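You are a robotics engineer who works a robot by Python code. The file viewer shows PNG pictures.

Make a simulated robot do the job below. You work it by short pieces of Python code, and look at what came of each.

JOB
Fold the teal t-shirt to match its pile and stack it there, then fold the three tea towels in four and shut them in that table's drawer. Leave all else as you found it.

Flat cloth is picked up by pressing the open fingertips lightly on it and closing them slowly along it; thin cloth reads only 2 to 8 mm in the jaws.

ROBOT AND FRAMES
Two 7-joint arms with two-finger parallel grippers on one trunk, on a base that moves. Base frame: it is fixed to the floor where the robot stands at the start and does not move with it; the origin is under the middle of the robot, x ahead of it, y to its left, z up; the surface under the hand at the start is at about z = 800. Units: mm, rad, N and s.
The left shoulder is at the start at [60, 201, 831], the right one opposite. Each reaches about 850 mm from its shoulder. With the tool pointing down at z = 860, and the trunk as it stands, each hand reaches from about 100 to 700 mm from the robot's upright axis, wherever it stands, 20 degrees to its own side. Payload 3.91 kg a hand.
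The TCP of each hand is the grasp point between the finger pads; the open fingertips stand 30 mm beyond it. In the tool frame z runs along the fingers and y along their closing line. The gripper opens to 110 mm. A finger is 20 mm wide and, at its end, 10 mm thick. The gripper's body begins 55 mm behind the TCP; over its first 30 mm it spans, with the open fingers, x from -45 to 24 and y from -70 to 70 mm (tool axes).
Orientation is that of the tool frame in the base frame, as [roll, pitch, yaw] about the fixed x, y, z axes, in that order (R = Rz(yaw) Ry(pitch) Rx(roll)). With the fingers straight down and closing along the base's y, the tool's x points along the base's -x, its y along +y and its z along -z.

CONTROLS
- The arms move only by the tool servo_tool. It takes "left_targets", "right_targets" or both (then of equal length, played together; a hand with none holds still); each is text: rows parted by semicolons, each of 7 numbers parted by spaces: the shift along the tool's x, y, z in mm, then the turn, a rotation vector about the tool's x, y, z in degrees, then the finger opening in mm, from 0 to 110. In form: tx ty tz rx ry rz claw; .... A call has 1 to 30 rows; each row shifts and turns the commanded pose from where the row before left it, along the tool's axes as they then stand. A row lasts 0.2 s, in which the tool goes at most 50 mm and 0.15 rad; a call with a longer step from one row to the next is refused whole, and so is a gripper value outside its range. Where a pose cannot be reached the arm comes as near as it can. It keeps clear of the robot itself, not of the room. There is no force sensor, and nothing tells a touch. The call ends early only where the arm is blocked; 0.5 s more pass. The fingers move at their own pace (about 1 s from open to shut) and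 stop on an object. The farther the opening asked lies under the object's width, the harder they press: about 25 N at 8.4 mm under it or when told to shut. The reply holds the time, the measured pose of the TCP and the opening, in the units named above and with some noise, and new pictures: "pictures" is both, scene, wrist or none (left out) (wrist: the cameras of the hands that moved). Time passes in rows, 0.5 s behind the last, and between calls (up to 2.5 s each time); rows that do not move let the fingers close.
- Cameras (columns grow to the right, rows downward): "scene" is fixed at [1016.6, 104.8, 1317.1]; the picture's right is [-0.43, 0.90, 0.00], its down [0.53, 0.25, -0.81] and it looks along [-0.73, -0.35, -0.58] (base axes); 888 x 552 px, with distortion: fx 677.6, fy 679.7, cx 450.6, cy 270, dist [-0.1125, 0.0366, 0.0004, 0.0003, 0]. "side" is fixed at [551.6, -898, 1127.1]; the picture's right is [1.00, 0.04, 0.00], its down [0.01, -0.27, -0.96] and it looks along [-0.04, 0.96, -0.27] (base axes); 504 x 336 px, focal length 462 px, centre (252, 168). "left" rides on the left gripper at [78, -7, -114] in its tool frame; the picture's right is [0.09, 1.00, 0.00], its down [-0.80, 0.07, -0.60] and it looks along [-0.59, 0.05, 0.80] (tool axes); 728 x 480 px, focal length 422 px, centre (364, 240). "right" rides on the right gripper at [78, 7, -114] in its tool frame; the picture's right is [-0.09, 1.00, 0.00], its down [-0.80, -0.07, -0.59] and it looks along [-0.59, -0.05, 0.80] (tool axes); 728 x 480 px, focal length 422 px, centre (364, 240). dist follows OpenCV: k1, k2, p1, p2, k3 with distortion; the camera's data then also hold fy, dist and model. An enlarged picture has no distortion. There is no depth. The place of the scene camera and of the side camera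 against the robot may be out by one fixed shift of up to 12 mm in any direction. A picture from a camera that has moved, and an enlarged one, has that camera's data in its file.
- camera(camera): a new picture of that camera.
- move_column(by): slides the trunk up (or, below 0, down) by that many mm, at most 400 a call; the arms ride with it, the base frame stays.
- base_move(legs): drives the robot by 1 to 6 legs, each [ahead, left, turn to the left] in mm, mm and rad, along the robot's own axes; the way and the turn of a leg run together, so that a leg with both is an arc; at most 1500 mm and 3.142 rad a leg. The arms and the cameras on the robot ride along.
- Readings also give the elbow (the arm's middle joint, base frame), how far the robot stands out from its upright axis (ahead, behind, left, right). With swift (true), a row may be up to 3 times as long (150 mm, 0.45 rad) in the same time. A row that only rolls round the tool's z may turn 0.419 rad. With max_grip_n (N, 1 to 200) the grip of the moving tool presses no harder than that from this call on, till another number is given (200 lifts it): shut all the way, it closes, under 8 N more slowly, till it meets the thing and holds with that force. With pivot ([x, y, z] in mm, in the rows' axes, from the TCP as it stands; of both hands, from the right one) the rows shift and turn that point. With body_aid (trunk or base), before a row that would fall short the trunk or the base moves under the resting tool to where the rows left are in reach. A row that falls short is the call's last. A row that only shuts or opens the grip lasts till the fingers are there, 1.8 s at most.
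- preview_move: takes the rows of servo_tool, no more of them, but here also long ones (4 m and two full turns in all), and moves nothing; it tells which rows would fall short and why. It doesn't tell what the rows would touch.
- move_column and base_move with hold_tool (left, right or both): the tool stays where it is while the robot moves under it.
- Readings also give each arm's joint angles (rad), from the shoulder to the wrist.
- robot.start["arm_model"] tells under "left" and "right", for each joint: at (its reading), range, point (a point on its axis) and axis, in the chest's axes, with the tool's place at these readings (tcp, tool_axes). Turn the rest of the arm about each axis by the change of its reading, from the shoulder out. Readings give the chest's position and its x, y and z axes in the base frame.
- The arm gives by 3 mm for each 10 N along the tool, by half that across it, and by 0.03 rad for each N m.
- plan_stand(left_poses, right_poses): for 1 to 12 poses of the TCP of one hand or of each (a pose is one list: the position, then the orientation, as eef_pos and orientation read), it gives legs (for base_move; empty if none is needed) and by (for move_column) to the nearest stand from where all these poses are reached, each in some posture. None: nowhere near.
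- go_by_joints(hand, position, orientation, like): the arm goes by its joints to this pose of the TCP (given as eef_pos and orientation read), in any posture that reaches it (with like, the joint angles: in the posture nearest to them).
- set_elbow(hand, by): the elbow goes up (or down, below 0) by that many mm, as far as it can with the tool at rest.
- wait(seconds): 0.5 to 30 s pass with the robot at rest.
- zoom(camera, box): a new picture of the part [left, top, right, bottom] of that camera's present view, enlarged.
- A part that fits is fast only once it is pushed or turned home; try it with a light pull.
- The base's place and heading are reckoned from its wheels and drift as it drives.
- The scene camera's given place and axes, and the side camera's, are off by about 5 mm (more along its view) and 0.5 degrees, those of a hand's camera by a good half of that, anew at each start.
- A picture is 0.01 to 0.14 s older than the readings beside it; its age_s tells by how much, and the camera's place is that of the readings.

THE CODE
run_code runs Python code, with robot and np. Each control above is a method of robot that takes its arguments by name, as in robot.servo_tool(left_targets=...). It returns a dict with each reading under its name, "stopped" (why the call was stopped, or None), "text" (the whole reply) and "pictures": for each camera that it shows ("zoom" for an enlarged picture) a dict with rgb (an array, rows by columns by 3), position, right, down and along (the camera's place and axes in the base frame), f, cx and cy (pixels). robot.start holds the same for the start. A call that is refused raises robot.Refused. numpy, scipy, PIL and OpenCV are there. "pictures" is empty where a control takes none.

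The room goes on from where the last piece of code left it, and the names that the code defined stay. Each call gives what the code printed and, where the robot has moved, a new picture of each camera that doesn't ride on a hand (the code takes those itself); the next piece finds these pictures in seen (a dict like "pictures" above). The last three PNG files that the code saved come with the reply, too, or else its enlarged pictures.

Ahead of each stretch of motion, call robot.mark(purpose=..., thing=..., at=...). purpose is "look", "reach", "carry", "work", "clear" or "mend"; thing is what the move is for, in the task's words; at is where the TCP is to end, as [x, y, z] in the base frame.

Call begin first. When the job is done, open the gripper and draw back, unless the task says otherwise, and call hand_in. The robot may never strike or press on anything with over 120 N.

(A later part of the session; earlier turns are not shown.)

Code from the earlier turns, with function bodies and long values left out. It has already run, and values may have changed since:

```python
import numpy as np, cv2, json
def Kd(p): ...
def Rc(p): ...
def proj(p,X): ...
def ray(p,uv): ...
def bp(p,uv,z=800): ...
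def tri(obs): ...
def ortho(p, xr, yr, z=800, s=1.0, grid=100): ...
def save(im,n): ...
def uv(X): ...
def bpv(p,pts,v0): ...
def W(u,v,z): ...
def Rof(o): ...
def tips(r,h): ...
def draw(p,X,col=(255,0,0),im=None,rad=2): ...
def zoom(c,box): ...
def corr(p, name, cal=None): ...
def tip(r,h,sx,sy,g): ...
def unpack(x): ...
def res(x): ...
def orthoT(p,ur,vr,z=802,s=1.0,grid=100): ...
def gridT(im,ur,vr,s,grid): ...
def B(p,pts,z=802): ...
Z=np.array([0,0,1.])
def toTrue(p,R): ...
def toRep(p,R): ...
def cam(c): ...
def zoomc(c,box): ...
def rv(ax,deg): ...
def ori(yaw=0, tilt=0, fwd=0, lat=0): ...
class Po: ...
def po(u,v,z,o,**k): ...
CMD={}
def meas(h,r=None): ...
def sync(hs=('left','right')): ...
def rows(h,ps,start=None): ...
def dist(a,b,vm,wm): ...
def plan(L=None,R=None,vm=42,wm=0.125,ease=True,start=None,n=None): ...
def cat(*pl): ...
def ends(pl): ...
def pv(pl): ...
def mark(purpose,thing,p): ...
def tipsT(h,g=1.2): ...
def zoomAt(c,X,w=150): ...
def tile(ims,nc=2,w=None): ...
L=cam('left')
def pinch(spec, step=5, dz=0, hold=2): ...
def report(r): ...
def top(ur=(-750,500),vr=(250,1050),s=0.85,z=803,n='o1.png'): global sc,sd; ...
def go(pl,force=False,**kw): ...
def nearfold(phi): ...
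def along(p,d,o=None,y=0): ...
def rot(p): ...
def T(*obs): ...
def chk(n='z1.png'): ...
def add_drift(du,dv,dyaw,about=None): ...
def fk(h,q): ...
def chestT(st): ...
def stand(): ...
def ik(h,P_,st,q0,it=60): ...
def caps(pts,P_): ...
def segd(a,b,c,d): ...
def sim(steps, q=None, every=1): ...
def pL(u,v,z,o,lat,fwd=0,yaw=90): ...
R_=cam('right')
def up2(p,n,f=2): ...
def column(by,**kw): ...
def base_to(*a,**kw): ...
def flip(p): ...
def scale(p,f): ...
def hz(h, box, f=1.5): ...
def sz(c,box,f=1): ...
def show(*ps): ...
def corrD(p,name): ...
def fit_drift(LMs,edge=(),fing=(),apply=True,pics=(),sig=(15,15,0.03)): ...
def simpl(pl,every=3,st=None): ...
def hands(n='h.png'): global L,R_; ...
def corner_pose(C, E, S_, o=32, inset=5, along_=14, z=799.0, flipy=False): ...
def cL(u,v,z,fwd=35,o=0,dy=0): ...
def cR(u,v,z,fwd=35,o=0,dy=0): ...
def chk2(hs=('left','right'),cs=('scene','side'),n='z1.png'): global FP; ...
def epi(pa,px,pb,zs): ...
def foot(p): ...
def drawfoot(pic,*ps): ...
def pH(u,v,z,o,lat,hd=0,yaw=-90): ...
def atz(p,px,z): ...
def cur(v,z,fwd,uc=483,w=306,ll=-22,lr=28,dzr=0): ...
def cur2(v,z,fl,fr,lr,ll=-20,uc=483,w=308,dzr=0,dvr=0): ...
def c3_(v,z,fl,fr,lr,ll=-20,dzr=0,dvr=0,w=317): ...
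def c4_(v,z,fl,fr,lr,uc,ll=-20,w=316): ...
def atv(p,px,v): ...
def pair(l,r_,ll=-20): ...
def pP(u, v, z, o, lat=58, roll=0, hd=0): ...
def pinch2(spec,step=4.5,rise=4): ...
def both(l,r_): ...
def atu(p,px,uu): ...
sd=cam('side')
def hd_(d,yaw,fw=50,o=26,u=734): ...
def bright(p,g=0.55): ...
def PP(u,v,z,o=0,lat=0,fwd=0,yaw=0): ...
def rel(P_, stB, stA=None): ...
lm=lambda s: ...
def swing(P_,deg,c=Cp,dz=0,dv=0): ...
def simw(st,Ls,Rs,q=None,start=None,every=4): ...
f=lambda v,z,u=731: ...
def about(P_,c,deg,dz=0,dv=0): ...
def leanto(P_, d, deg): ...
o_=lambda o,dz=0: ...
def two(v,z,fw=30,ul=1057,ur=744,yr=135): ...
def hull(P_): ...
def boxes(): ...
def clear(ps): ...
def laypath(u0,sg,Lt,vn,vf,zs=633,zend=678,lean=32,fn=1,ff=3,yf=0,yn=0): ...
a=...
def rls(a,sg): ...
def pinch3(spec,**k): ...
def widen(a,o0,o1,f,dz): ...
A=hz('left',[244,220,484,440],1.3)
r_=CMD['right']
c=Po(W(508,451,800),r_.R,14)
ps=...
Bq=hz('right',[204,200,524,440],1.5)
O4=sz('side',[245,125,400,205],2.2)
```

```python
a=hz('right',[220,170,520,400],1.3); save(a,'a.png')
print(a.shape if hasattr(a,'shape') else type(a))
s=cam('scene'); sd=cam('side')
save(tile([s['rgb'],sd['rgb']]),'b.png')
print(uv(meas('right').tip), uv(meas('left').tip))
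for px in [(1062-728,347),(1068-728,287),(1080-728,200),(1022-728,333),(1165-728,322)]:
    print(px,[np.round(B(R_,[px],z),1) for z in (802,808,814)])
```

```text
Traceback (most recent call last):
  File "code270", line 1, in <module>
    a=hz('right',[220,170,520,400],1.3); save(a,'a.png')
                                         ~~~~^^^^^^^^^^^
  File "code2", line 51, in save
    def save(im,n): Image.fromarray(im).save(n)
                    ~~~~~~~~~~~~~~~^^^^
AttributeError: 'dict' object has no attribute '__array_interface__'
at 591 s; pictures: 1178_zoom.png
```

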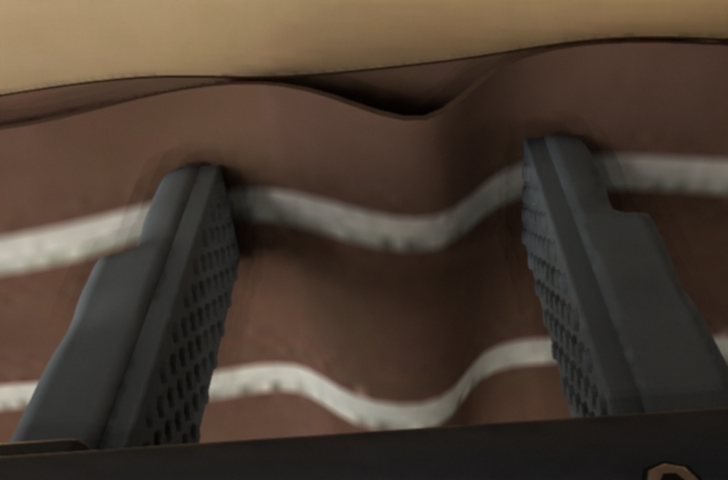

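```python
save(a['rgb'],'a.png')
s=cam('scene'); sd=cam('side')
save(tile([s['rgb'],sd['rgb']]),'b.png')
print(uv(meas('right').tip), uv(meas('left').tip))
for px in [(1062-728,347),(1068-728,287),(1080-728,200),(1022-728,333),(1165-728,322)]:
    print(px,[np.round(B(R_,[px],z),1) for z in (802,808,814)])
```

```text
[[509.2 452.1 803.5]] [[487.5 651.3 805.2]]
(334, 347) [array([[522.6, 438.8, 802. ]]), array([[522.6, 436.2, 808. ]]), array([[522.4, 433.5, 814. ]])]
(340, 287) [array([[517.4, 463.3, 802. ]]), array([[517.6, 459.6, 808. ]]), array([[517.8, 455.9, 814. ]])]
(352, 200) [array([[506.4, 508.8, 802. ]]), array([[507. , 503.2, 808. ]]), array([[507.7, 497.7, 814. ]])]
(294, 333) [array([[536.4, 446.5, 802. ]]), array([[535.8, 443.5, 808. ]]), array([[535.2, 440.6, 814. ]])]
(437, 322) [array([[483.6, 442.7, 802. ]]), array([[485.2, 439.8, 808. ]]), array([[486.8, 437.1, 814. ]])]
at 591 s; pictures: a.png, b.png
```

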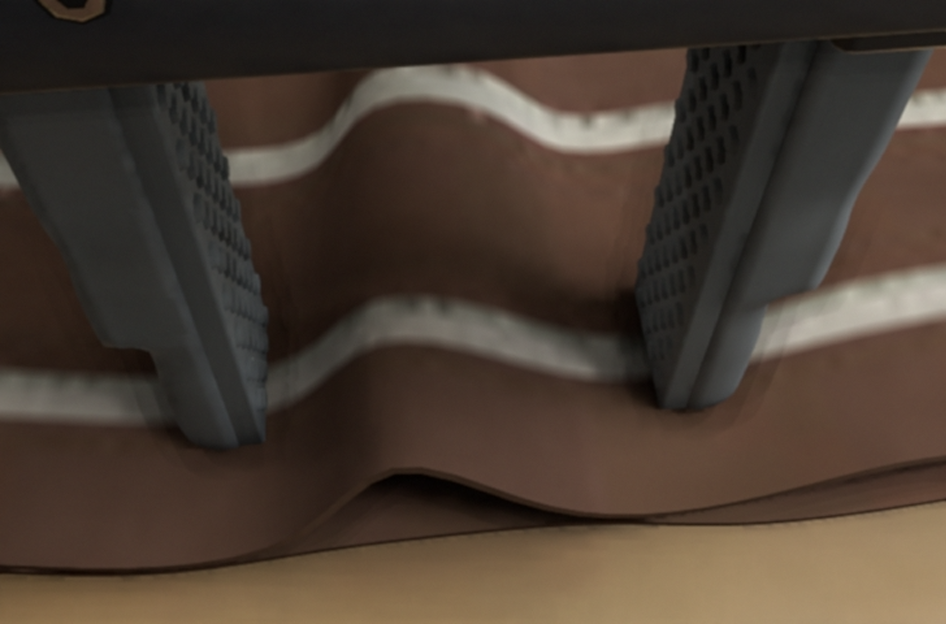

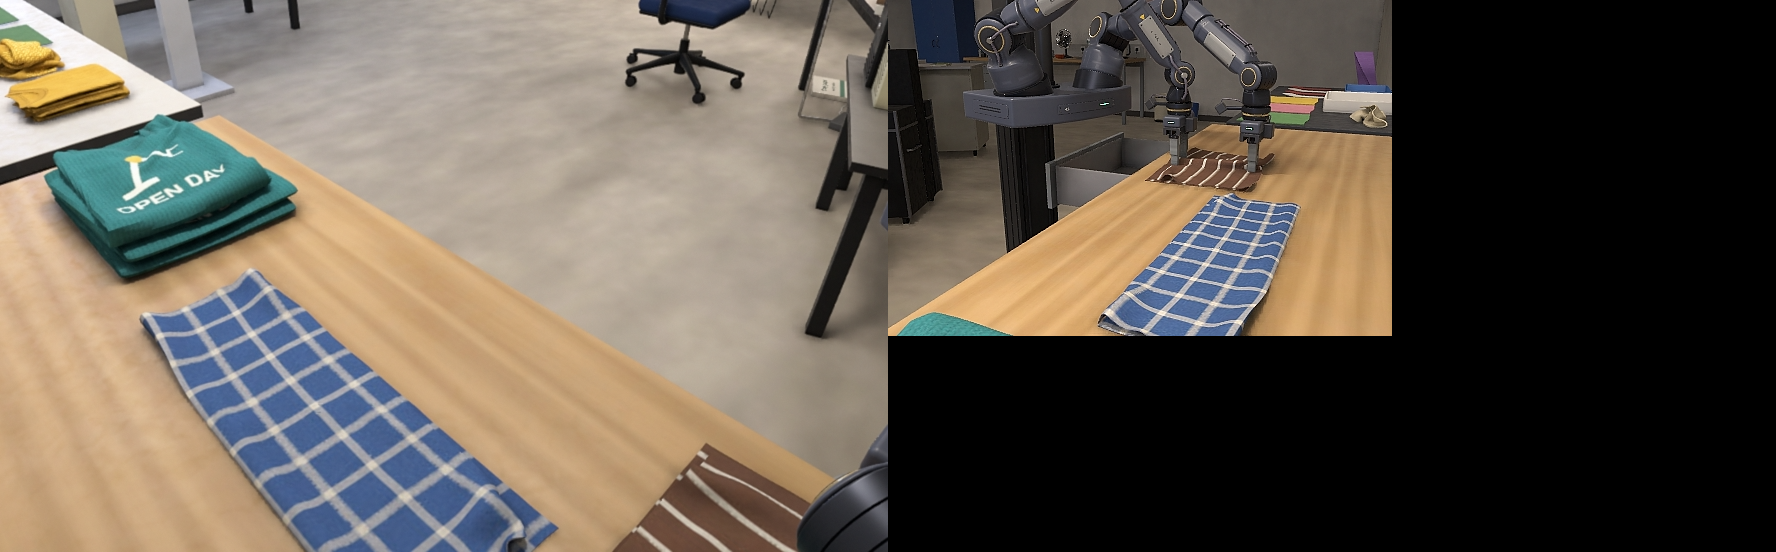

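```python
c=CMD['right']
t=PP(517.5,451,800.2,62,fwd=1,yaw=-4)
mark('mend','brown tea towel, near edge at the midline',t)
r=go(plan(R=[c.mv(z=11),PP(514,451,814,60,fwd=1,yaw=-4),t.mv(z=9),t],vm=8))
print(uv(meas('right').tip),meas('right').o)
hands(); a=hz('right',[220,170,520,400],1.3); save(a['rgb'],'a.png')
```

```text
t 592.1 stopped None | chest [ 595.8    0.3 1143.3] hd -22.7
  left tip(u,v,z)=[487.4 651.2 805.5] dir=[ 0.002  0.003 -1.   ] y=[0.998 0.067 0.003] o=3.2 err [-0.4 -0.5  1. ] elb [ 594.8  440.4 1207.9] q [-0.2   1.44 -0.36  0.75  0.01  1.    0.42]
  right tip(u,v,z)=[517.7 451.7 802.4] dir=[-0.001  0.011 -1.   ] y=[ 0.998  0.067 -0.   ] o=62.4 err [0.2 0.7 2.2] elb [ 407.8  305.8 1291.5] q [-0.56  1.3  -0.04  1.43 -0.45  0.63  0.65]
[[517.7 451.7 802.4]] 62.4
at 592 s; pictures: scene, side, h.png, a.png
```

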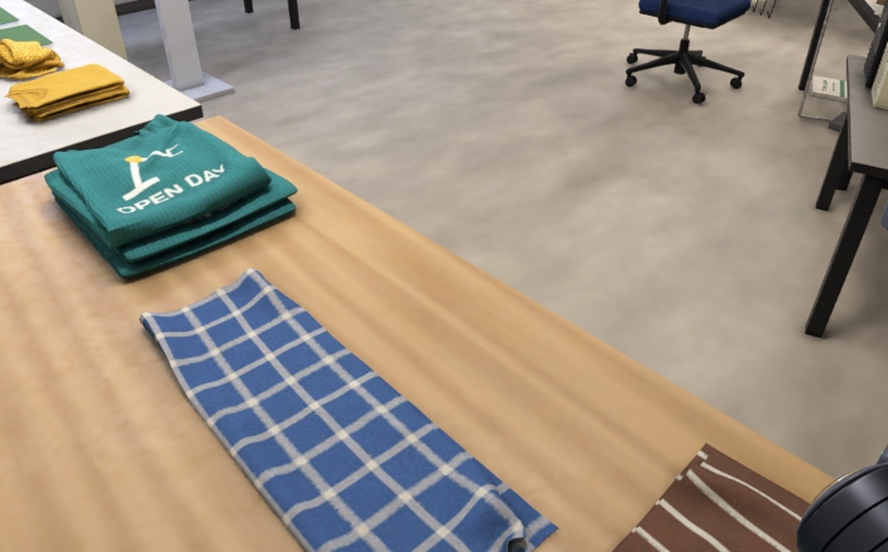

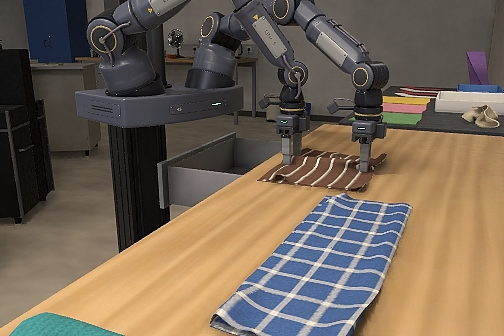

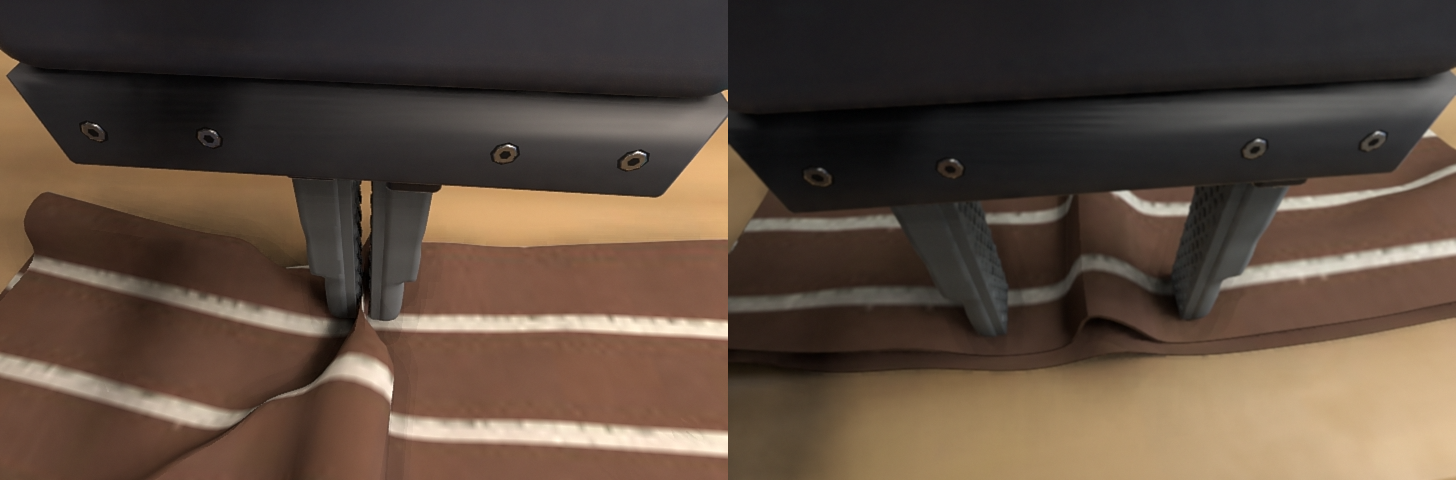

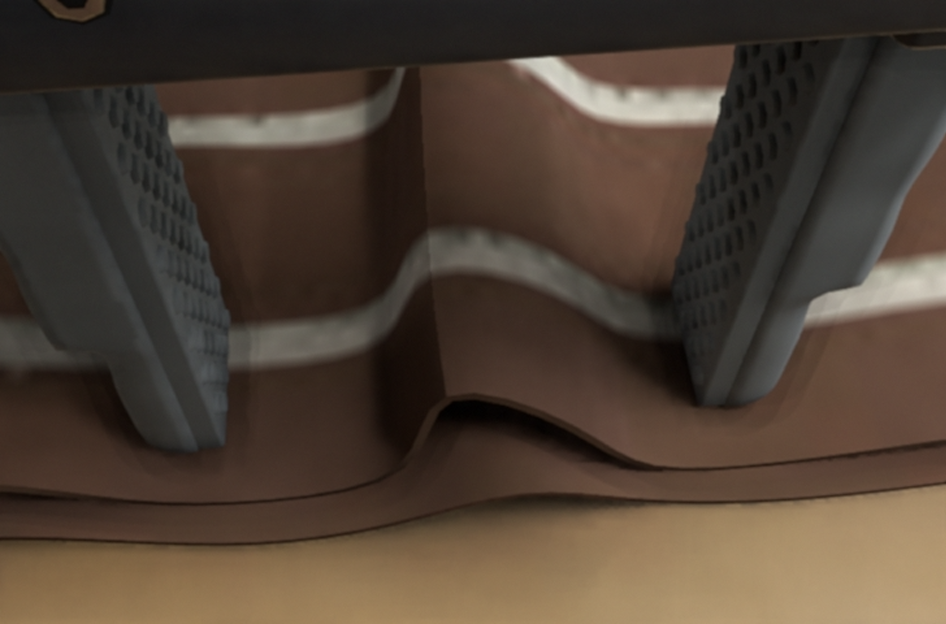

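```python
pl=pinch3({'right':0},step=4.5)
mark('mend','brown tea towel, near edge at the midline',pl['right'][-1])
r=go(pl)
hands(); a=hz('right',[220,170,520,400],1.3); save(a['rgb'],'a.png')
```

```text
t 603.3 stopped None | chest [ 595.7    0.7 1143. ] hd -22.7
  left tip(u,v,z)=[487.6 651.7 805.2] dir=[ 0.002  0.003 -1.   ] y=[0.998 0.067 0.003] o=3.2 err [-0.2 -0.   0.7] elb [ 594.8  440.4 1207.9] q [-0.2   1.44 -0.36  0.75  0.01  1.01  0.42]
  right tip(u,v,z)=[518.2 452.5 803.5] dir=[-0.005  0.02  -1.   ] y=[ 0.998  0.064 -0.004] o=4.9 err [ 0.7  1.5 -1. ] elb [ 411.6  307.  1289.6] q [-0.57  1.3  -0.05  1.44 -0.45  0.62  0.66]
at 603 s; pictures: scene, side, h.png, a.png
```

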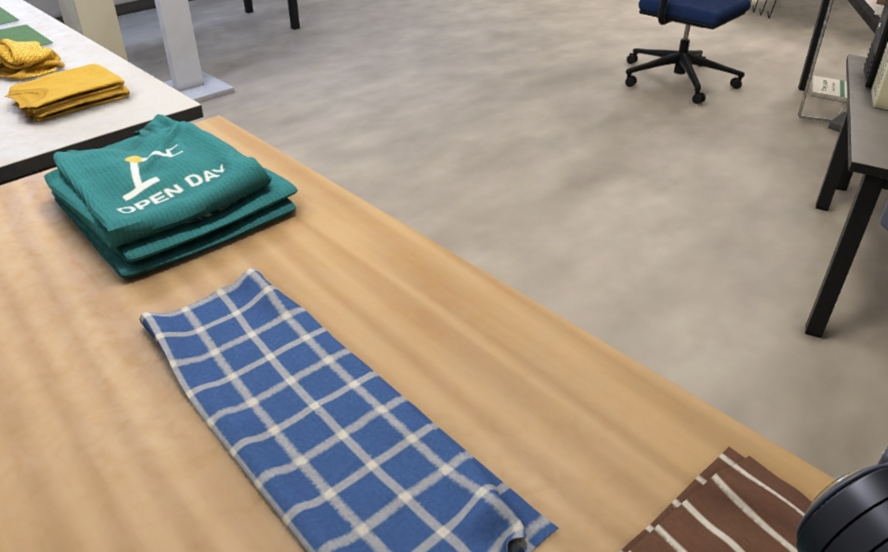

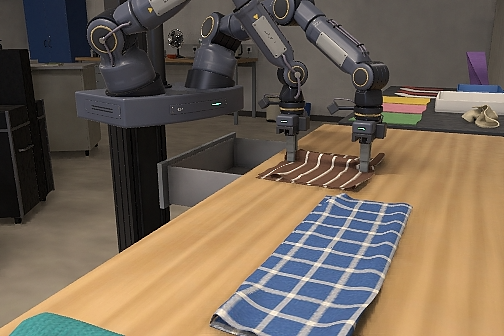

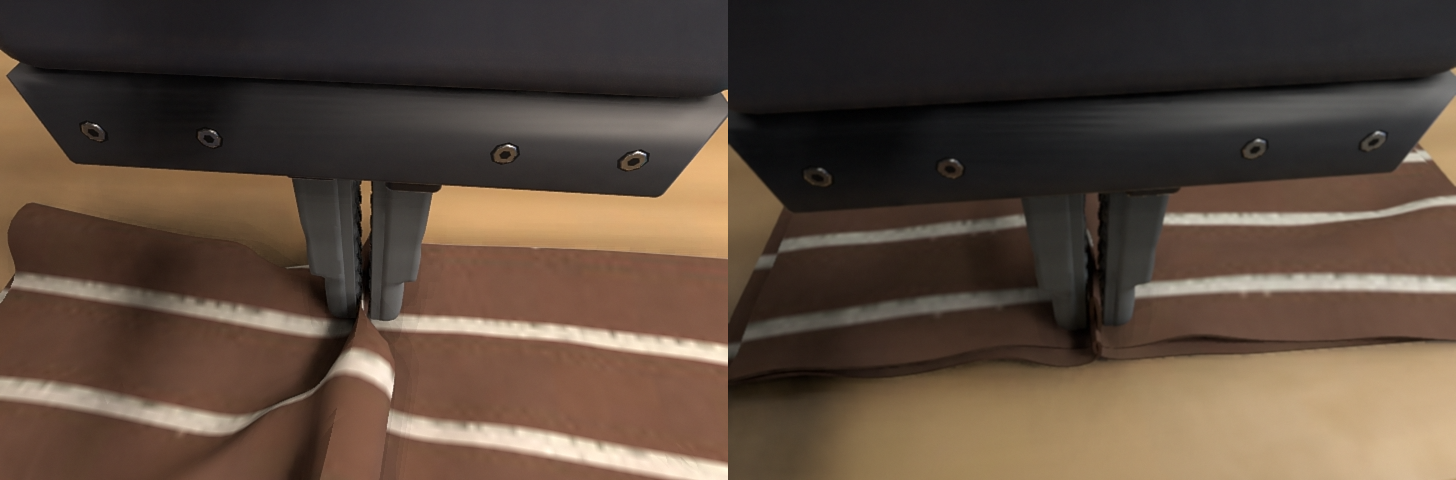

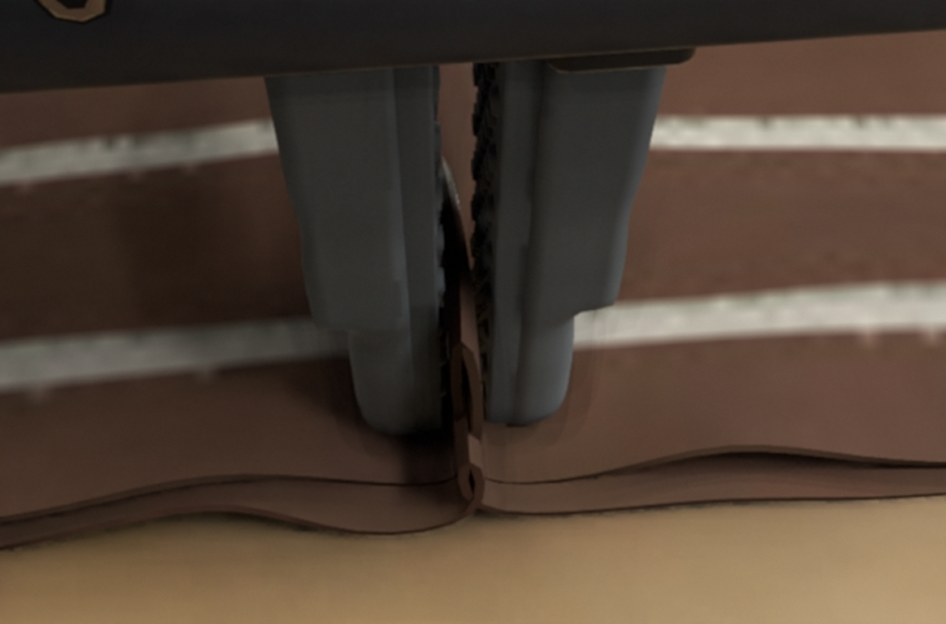

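```python
print(stand())
```

```text
(np.float64(595.7), np.float64(0.7), np.float64(-19.976251146316486), np.float64(1143.0))
at 603 s; pictures: none, as the robot has not moved
```

```python
cl,cr=CMD['left'],CMD['right']
D=np.linalg.norm((cl.tip-cr.tip)[:2]);print(D)
stB=(844,-228,-20,1143)
N,F=laypath(935,-1,165,110,110+D)
topN=PP(935,110,1000,0,fwd=1);topF=PP(935,110+D,1000,0,fwd=3)
rN,rF=rel(topN,stB),rel(topF,stB)
print(uv(rN.tip),uv(rF.tip))
upN=[cr.mv(z=20),PP(514,452,880,0,fwd=1,yaw=-3),PP(510,448,965,0,fwd=1,yaw=-1)]
upF=[cl.mv(z=20),PP(493,452+D-1,880,0,fwd=1,yaw=-3),PP(505,448+D,965,0,fwd=2,yaw=-1)]
q=simw(stand(),upF+[rF],upN+[rN],every=2)
for cz in (1143,1080):
    print(cz);st=(844,-228,-20,cz)
    simw(st,F,N,q=q,start={'left':topF,'right':topN},every=3)
print(clear(N),clear(F),clear(rls(N[-1],-1)),clear(rls(F[-1],-1)))
```

```text
202.8910825770717
[[ 686.8  338.7 1000. ]] [[ 686.9  541.6 1000. ]]
0  l e0 q[-0.2  1.4 -0.4  0.8  0.   1.   0.4] elb[ 610  415 1220] | r e0 q[-0.6  1.3 -0.   1.5 -0.4  0.7  0.7] elb[ 413  284 1302] | gap 21
2  l e0 q[-0.3  1.3 -0.4  0.9  0.   1.1  0.4] elb[ 618  403 1266] | r e0 q[-0.6  1.1 -0.   1.5 -0.4  0.8  0.6] elb[ 397  261 1341] | gap 16
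4  l e0 q[-0.3  1.1 -0.4  0.9 -0.   1.1  0.4] elb[ 630  386 1309] | r e0 q[-0.6  1.   0.   1.5 -0.4  0.9  0.6] elb[ 382  231 1377] | gap 8
6  l e0 q[-0.3  1.  -0.4  1.  -0.   1.1  0.4] elb[ 644  375 1336] | r e0 q[-0.6  0.9  0.   1.5 -0.4  0.9  0.6] elb[ 383  218 1390] | gap 13
8  l e0 q[-0.3  0.9 -0.4  1.2 -0.   1.   0.4] elb[ 673  354 1374] | r e0 q[-0.7  0.9  0.1  1.6 -0.4  1.   0.7] elb[ 402  205 1401] | gap 19
10  l e0 q[-0.3  0.7 -0.5  1.5 -0.1  0.9  0.3] elb[ 716  324 1412] | r e0 q[-0.9  0.9  0.1  1.6 -0.3  1.   0.8] elb[ 440  191 1408] | gap 26
12  l e0 q[-0.3  0.5 -0.5  1.7 -0.1  0.8  0.3] elb[ 753  298 1433] | r e0 q[-1.   1.   0.1  1.5 -0.3  1.   0.9] elb[ 476  180 1406] | gap 31
1143
0  l e0 q[-0.3  0.6 -0.5  1.8 -0.1  0.8  0.3] elb[ 994   82 1424] | r e0 q[-1.   1.   0.1  1.6 -0.3  0.9  1. ] elb[ 732  -40 1397] | gap 37
3  l e0 q[-0.1  0.9 -0.4  1.8 -0.1  0.5  0.2] elb[ 968  149 1362] | r e0 q[-1.   1.2  0.   1.6 -0.4  0.7  1. ] elb[ 774   -2 1337] | gap 36
6  l e0 q[-0.3  1.2 -0.5  1.6 -0.   0.5  0.4] elb[ 873  162 1298] | r e0 q[-0.8  1.3  0.   1.7 -0.5  0.3  0.9] elb[ 737   39 1300] | gap 37
9  l e0 q[-0.5  1.6 -0.7  1.1  0.   0.8  0.8] elb[ 763  120 1184] | r e0 q[-0.2  1.4  0.1  1.8 -0.7  0.1  0.6] elb[ 565   81 1215] | gap 37
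11  l e0 q[-0.5  1.9 -0.7  0.8 -0.   1.1  0.9] elb[ 755  111 1102] | r e0 q[ 0.1  1.6  0.3  1.7 -0.8  0.2  0.4] elb[ 478   57 1128] | gap 37
1080
0  l e0 q[-0.4  0.5 -0.5  1.7 -0.1  0.9  0.3] elb[1011   51 1380] | r e0 q[-1.   0.9  0.1  1.5 -0.3  1.1  0.9] elb[ 714  -60 1354] | gap 17
3  l e0 q[-0.2  0.7 -0.5  1.8 -0.1  0.6  0.3] elb[ 980  113 1337] | r e0 q[-1.   1.1  0.1  1.6 -0.4  0.8  1. ] elb[ 751  -22 1309] | gap 37
6  l e0 q[-0.4  1.  -0.5  1.7 -0.1  0.6  0.4] elb[ 890  137 1282] | r e0 q[-0.8  1.2  0.1  1.8 -0.4  0.4  0.9] elb[ 714   17 1283] | gap 37
9  l e0 q[-0.6  1.5 -0.6  1.2 -0.1  0.9  0.8] elb[ 773  113 1176] | r e0 q[-0.2  1.2  0.2  1.9 -0.6  0.1  0.5] elb[ 556   61 1208] | gap 37
11  l e0 q[-0.5  1.7 -0.7  1.  -0.1  1.1  0.8] elb[ 751  109 1102] | r e0 q[ 0.1  1.4  0.3  1.8 -0.7  0.2  0.3] elb[ 478   54 1128] | gap 37
{'front': 19, 'wallR': 143, 'wallL': 54, 'floor': 40, 'table': 220} {'front': 145, 'wallR': 143, 'wallL': 54, 'floor': 39, 'table': 21} {'front': 17, 'wallR': 120, 'wallL': 174, 'floor': 31, 'table': 220} {'front': 145, 'wallR': 120, 'wallL': 174, 'floor': 30, 'table': 21}
at 603 s; pictures: none, as the robot has not moved
```

```python
mark('work','brown tea towel (second fold, lifted at its midline)',upN[-1])
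r=go(plan(L=upF[:2],R=upN[:2],vm=22))
hands(); z=sz('side',[240,90,400,200],1.6); save(z['rgb'],'z.png')
```

```text
t 604.8 stopped None | chest [ 596.7   -0.  1145. ] hd -22.7
  left tip(u,v,z)=[493.9 654.1 878.8] dir=[ 0.005  0.013 -1.   ] y=[0.999 0.054 0.006] o=3.2 err [ 0.9  0.2 -1.2] elb [ 607.8  426.6 1265. ] q [-0.25  1.28 -0.38  0.84  0.    1.07  0.42]
  right tip(u,v,z)=[512.3 451.9 878.1] dir=[-0.003  0.017 -1.   ] y=[ 0.998  0.056 -0.002] o=4.9 err [-1.7 -0.1 -1.9] elb [ 388.5  279.1 1337.7] q [-0.56  1.13  0.01  1.48 -0.46  0.76  0.65]
at 605 s; pictures: scene, side, h.png, z.png
```

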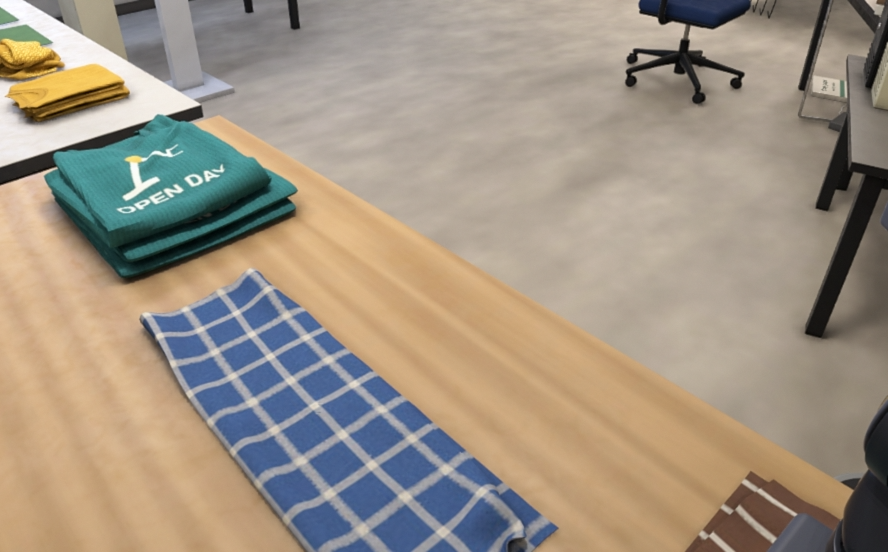

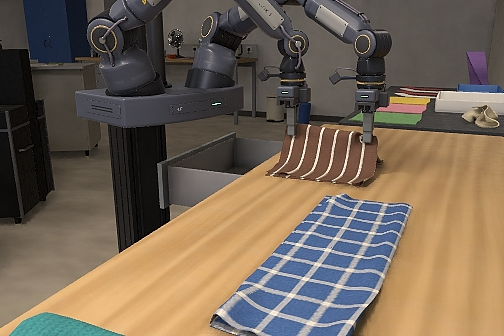

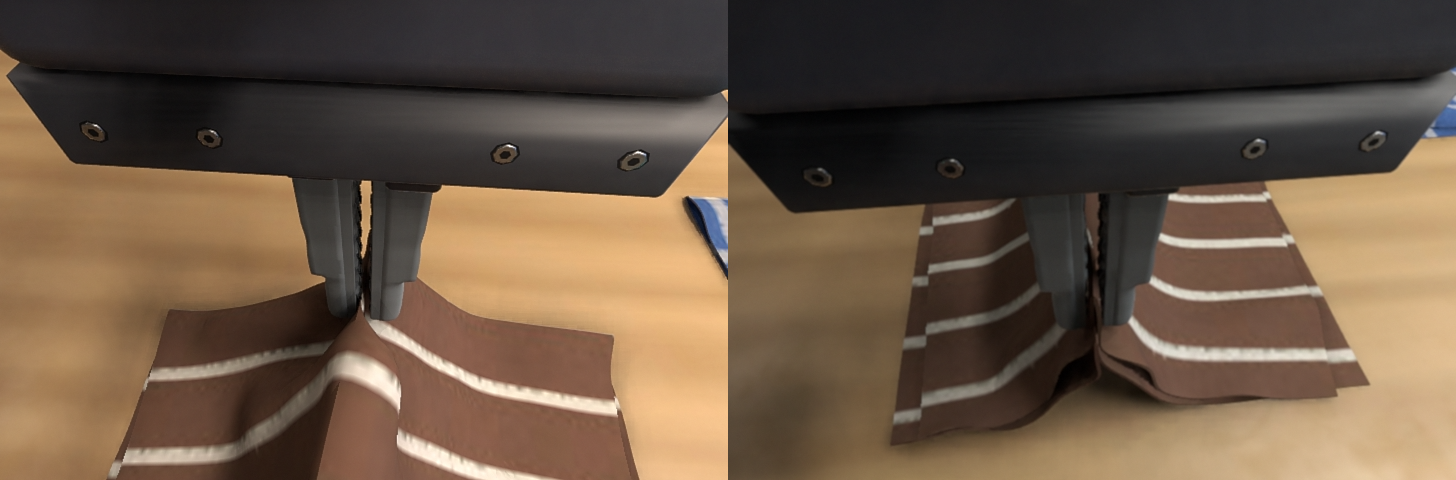

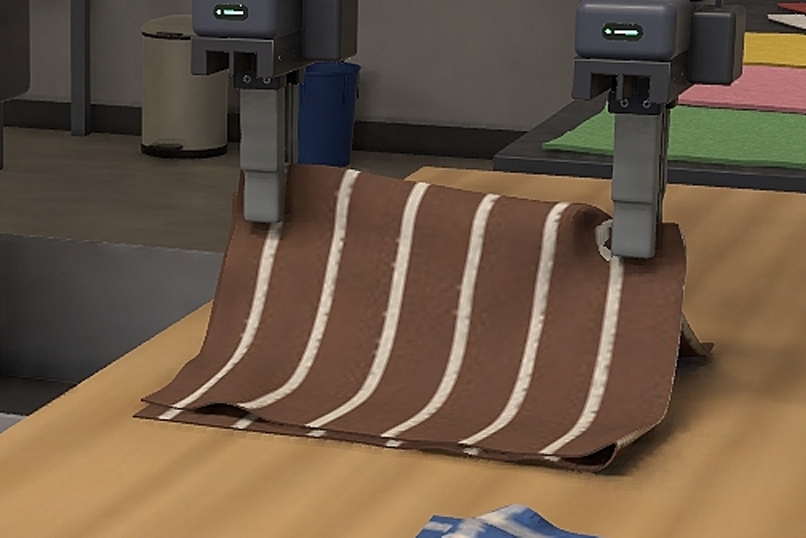

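```python
mark('carry','brown tea towel to the drawer',rN)
r=go(plan(L=[upF[2],PP(540,622,995,0,fwd=3),rF],R=[upN[2],PP(541,622-D,995,0,fwd=1),rN],vm=28))
hands(); z=sz('side',[200,30,400,190],1.6); save(z['rgb'],'z.png')
```

```text
t 608.7 stopped None | chest [ 598.1   -0.2 1144.7] hd -22.7
  left tip(u,v,z)=[687.1 542.1 999.3] dir=[ 0.001  0.051 -0.999] y=[1.    0.004 0.002] o=3.2 err [ 0.2  0.6 -0.7] elb [ 745.9  328.6 1435.9] q [-0.3   0.55 -0.51  1.73 -0.14  0.83  0.3 ]
  right tip(u,v,z)=[684.6 338.5 998.1] dir=[-0.002  0.015 -1.   ] y=[ 1.     0.    -0.002] o=4.9 err [-2.3 -0.1 -1.9] elb [ 472.   196.6 1406.2] q [-0.98  0.95  0.12  1.54 -0.34  0.97  0.96]
at 609 s; pictures: scene, side, h.png, z.png
```

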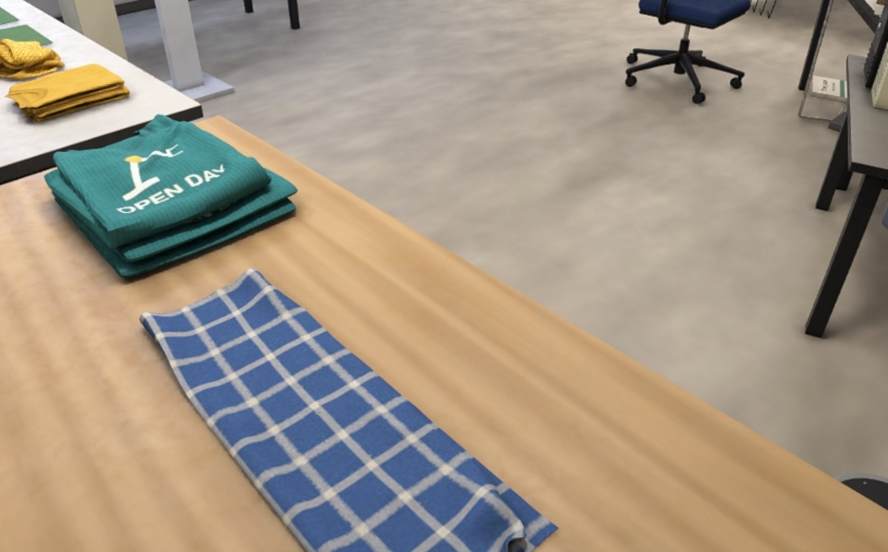

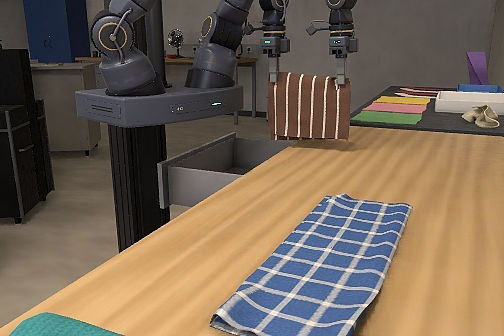

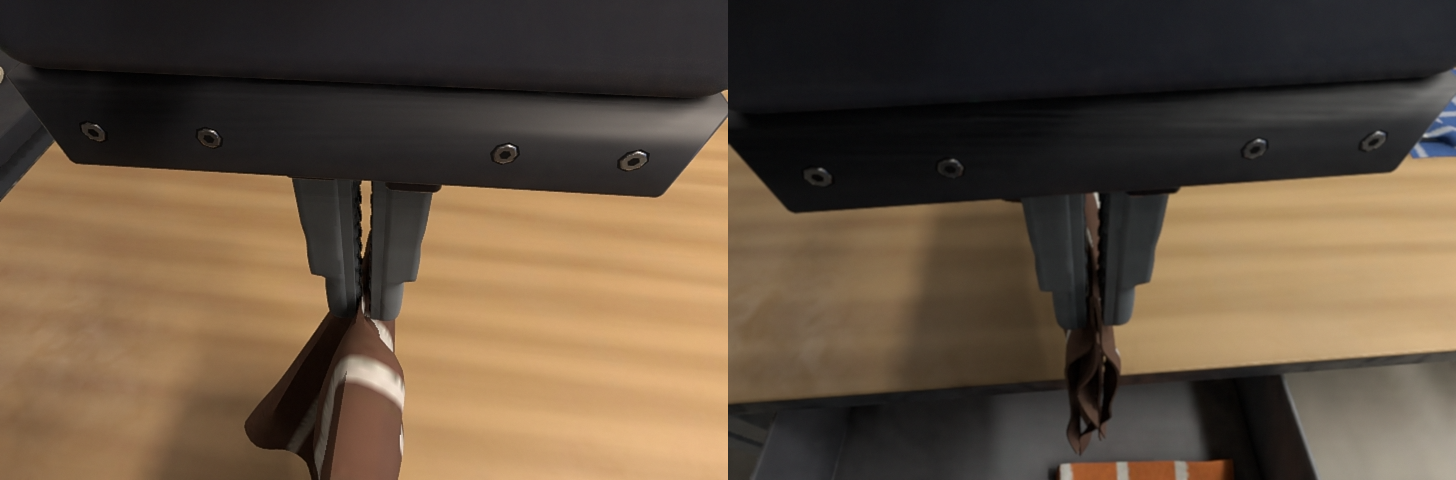

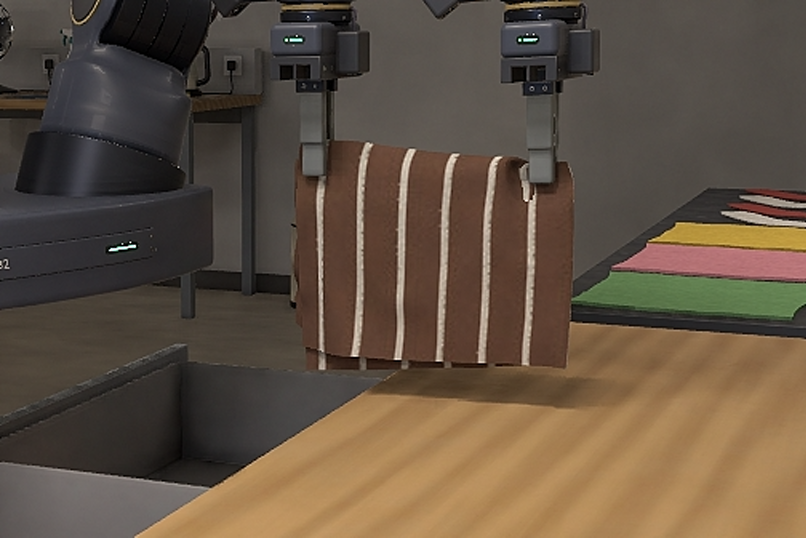

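```python
mark('carry','brown tea towel to the drawer',topN)
r=base_to(844,-228,-20)
print(stand())
hands(); z=sz('side',[120,30,360,230],1.6); save(z['rgb'],'z.png')
```

```text
leg [-298.141  153.249   -0.   ]
t 611.6 stopped None | chest [ 844.2 -230.8 1145. ] hd -22.7
  left tip(u,v,z)=[933.2 312.7 999.9] dir=[ 0.002  0.051 -0.999] y=[1.    0.002 0.003] o=3.2 err [0. 0. 0.] elb [1005.3  112.9 1432.8] q [-0.31  0.55 -0.51  1.72 -0.14  0.83  0.3 ]
  right tip(u,v,z)=[930.3 108.  998.7] dir=[ 0.001  0.015 -1.   ] y=[1.    0.    0.001] o=4.9 err [0. 0. 0.] elb [ 729.4  -19.9 1408.8] q [-0.98  0.95  0.12  1.54 -0.34  0.97  0.95]
(np.float64(844.2), np.float64(-230.8), np.float64(-19.90334368342695), np.float64(1145.0))
at 612 s; pictures: scene, side, h.png, z.png
```

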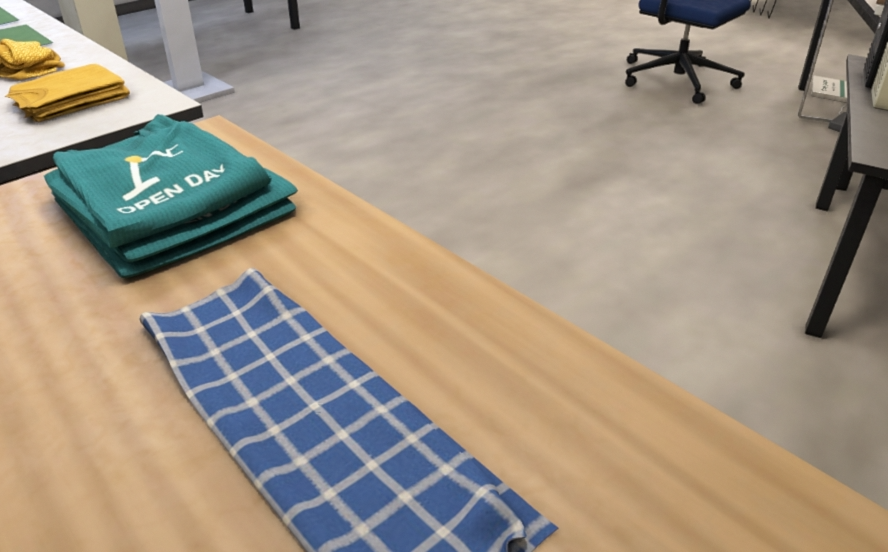

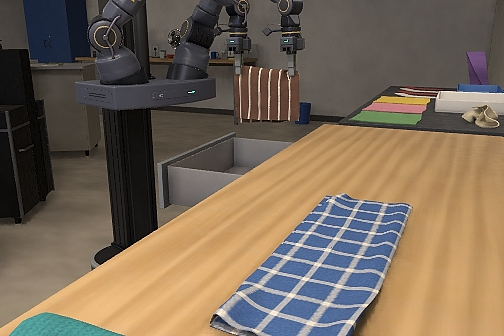

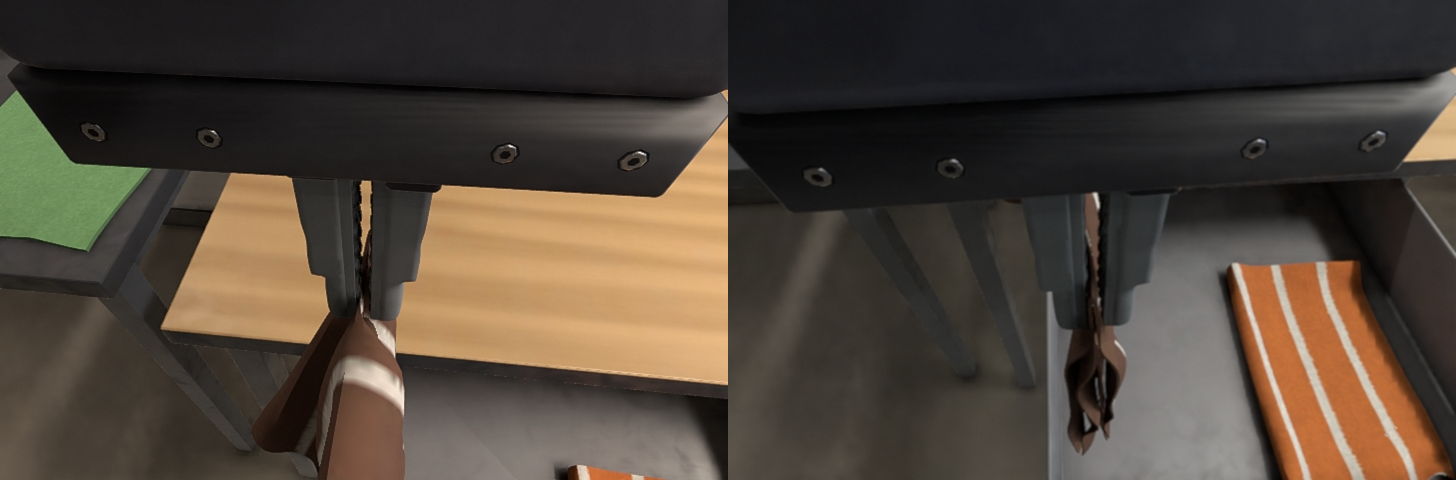

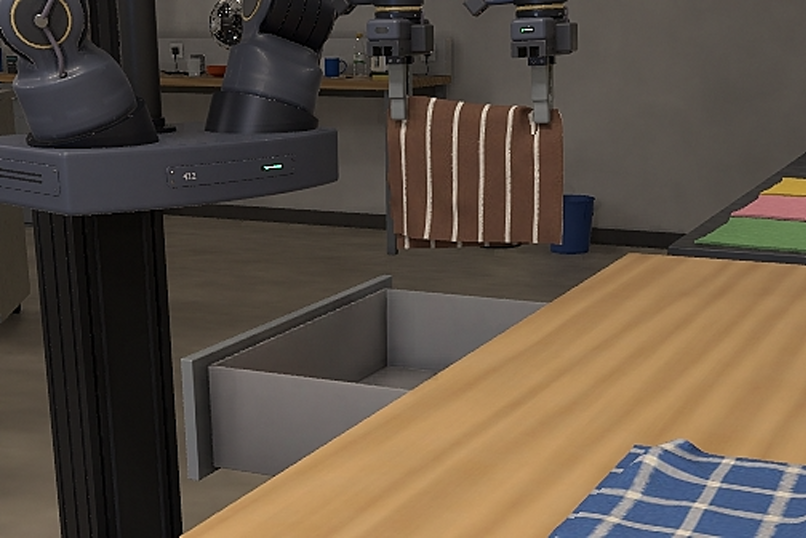

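```python
print('table edge',B(L,[(170,329),(300,343),(450,357),(600,373),(720,384)],799.5).round(1))
print('wall top',B(R_,[(1047-728,300),(1048-728,400),(1049-728,470)],751).round(1))
print('wall foot',B(R_,[(1061-728,400),(1063-728,470)],633).round(1))
print('orange',B(R_,[(1228-728,266),(1283-728,470),(1360-728,262),(1450-728,470)],640).round(1))
print('R wall',B(R_,[(1404-728,182),(1450-728,238)],751).round(1))
a=hz('right',[280,280,440,480],1.3); b=hz('left',[220,280,440,480],1.3)
save(tile([bright(a,0.7)if False else a['rgb'],b['rgb']]),'a.png')
```

```text
table edge [[1111.6  388.2  799.5]
 [ 994.6  384.5  799.5]
 [ 865.8  382.3  799.5]
 [ 743.1  378.5  799.5]
 [ 648.7  377.1  799.5]]
wall top [[968.5 254.1 751. ]
 [969.8 150.9 751. ]
 [970.4  94.5 751. ]]
wall foot [[963.3 186.2 633. ]
 [964.3 112.8 633. ]]
orange [[716.6 351.  640. ]
 [732.3  91.7 640. ]
 [524.8 341.6 640. ]
 [556.5  76.7 640. ]]
R wall [[499.4 389.9 751. ]
 [495.5 296.5 751. ]]
at 614 s; pictures: a.png
```

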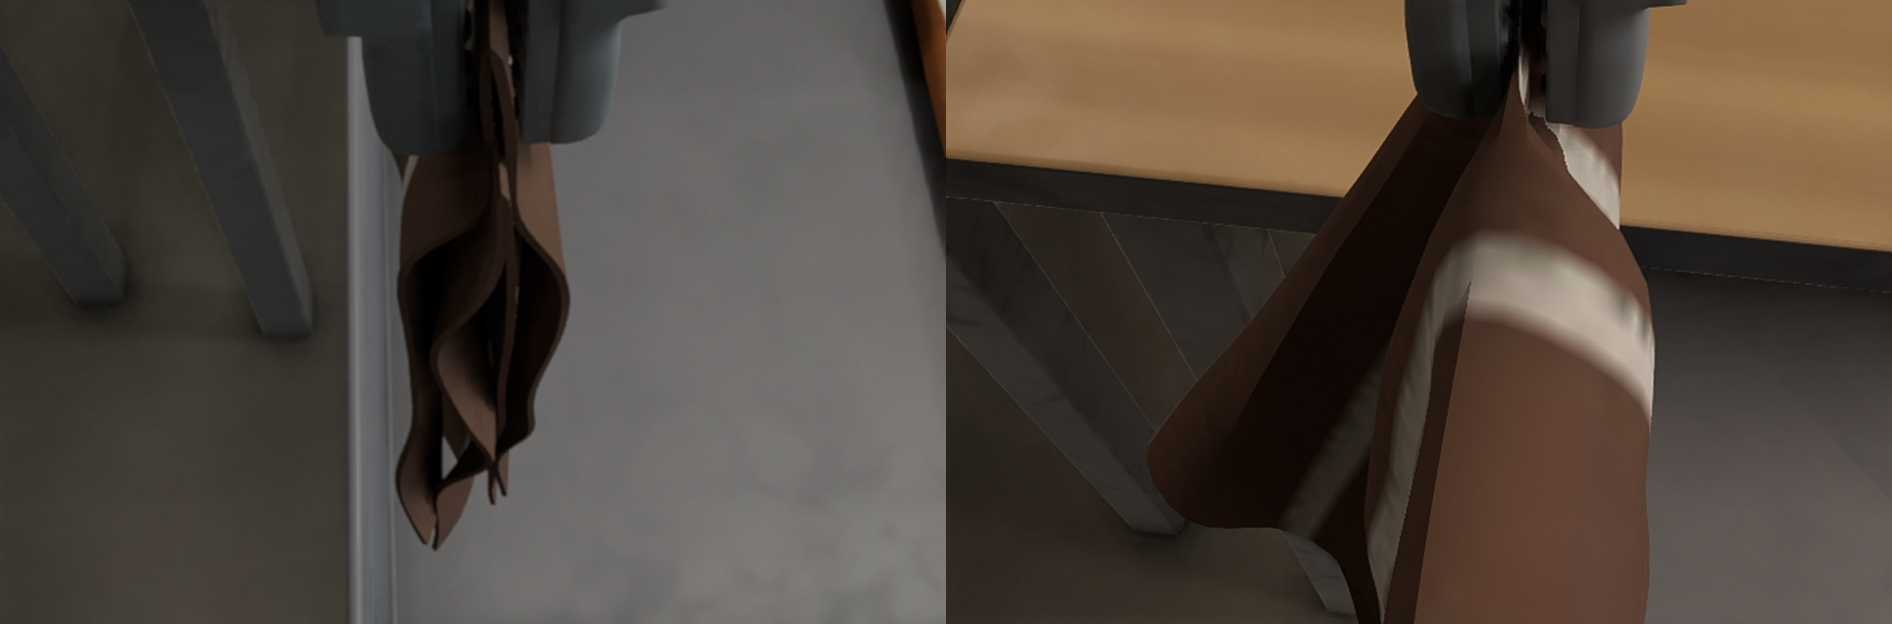

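```python
for z_ in (900,880,860,840):
    p=B(L,[(247,432)],z_)[0];print(z_,p.round(0),np.linalg.norm(p-uv(meas('left').tip)[0]).round(0))
for z_ in (870,850,830):
    print(z_,B(R_,[(1080-728,455),(1102-728,440)],z_).round(0))
```

```text
900 [994. 285. 900.] 120.0
880 [999. 290. 880.] 139.0
860 [1005.  295.  860.] 158.0
840 [1010.  300.  840.] 178.0
870 [[943.  81. 870.]
 [930.  88. 870.]]
850 [[943.  85. 850.]
 [929.  92. 850.]]
830 [[944.  89. 830.]
 [928.  97. 830.]]
at 614 s; pictures: none, as the robot has not moved
```

```python
D=203
N,F=laypath(910,-1,166,110,110+D)
preN=[PP(897,109,915,0,fwd=1),PP(897,110,868,0,fwd=1)];preF=[PP(895,109+D,915,0,fwd=3),PP(895,110+D,868,0,fwd=3)]
print(clear(preN+N),clear(preF+F))
mark('carry','brown tea towel into the drawer',N[-1])
pa=plan(L=preF+[F[0]],R=preN+[N[0]],vm=30)
pb=plan(L=F[1:],R=N[1:],vm=20,start={'left':F[0],'right':N[0]})
r=go(cat(pa,pb))
hands()
```

```text
{'front': 19, 'wallR': 117, 'wallL': 71, 'floor': 40, 'table': 220} {'front': 145, 'wallR': 117, 'wallL': 71, 'floor': 39, 'table': 21}
t 619.5 stopped None | chest [ 841.5 -231.4 1142.9] hd -22.7
  left tip(u,v,z)=[755.7 311.7 676.9] dir=[ 0.527  0.047 -0.848] y=[ 0.85  -0.027  0.527] o=3.1 err [ 1.3 -1.3 -1.1] elb [ 762.5  142.1 1090.4] q [-0.44  1.89 -0.66  0.65 -0.07  1.16  0.9 ]
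  right tip(u,v,z)=[757.2 108.7 677. ] dir=[ 0.533  0.02  -0.846] y=[ 0.846 -0.011  0.532] o=4.7 err [ 2.9 -1.3 -1. ] elb [ 464.9   62.2 1125.7] q [ 0.21  1.55  0.28  1.66 -0.78  0.19  0.28]
at 620 s; pictures: scene, side, h.png
```

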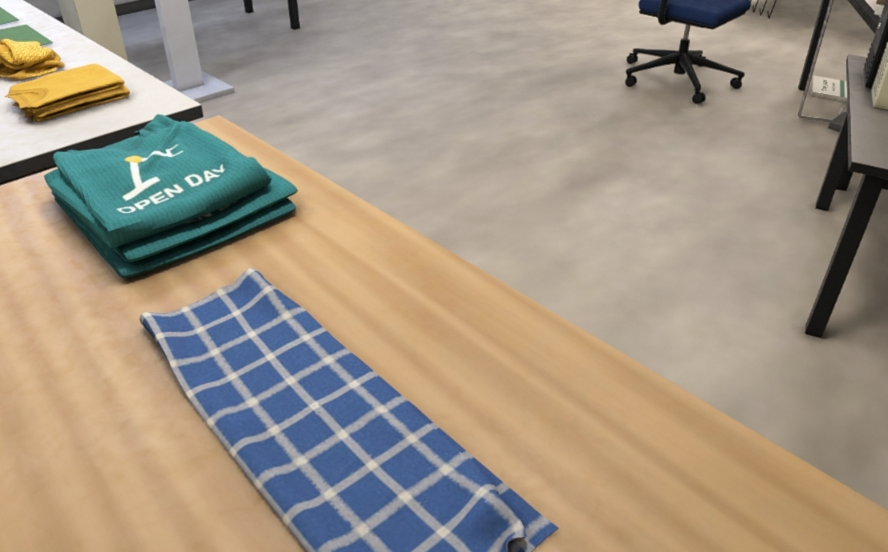

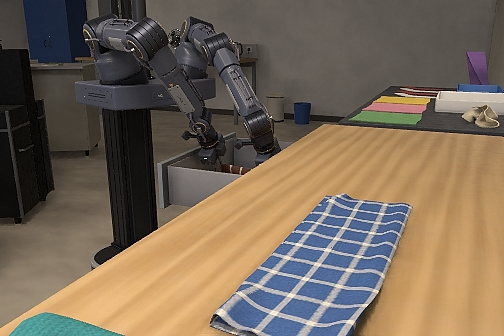

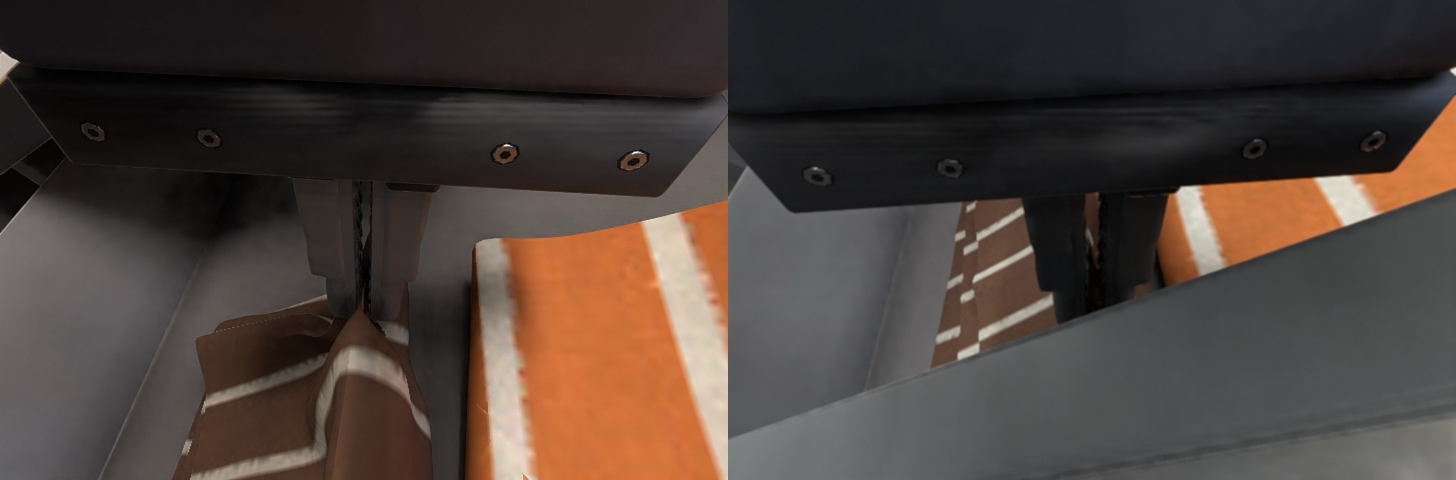

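```python
a=hz('left',[150,250,480,480],1.3); b=hz('right',[170,180,470,400],1.3)
def gam(im,g=0.7): return (255*(im/255.)**g).astype(np.uint8)
save(tile([gam(a['rgb']),gam(b['rgb'])]),'a.png')
print(B(L,[(196,338),(203,408),(185,447),(175,478)],640).round(0))
print(B(L,[(150,345),(105,470)],633).round(0))
print(B(R_,[(962-728,205),(932-728,362),(958-728,355),(977-728,205)],638).round(0))
```

```text
[[912. 338. 640.]
 [881. 291. 640.]
 [884. 271. 640.]
 [884. 257. 640.]]
[[976. 346. 633.]
 [962. 262. 633.]]
[[891. 266. 638.]
 [896. 138. 638.]
 [874. 136. 638.]
 [874. 256. 638.]]
at 620 s; pictures: a.png
```

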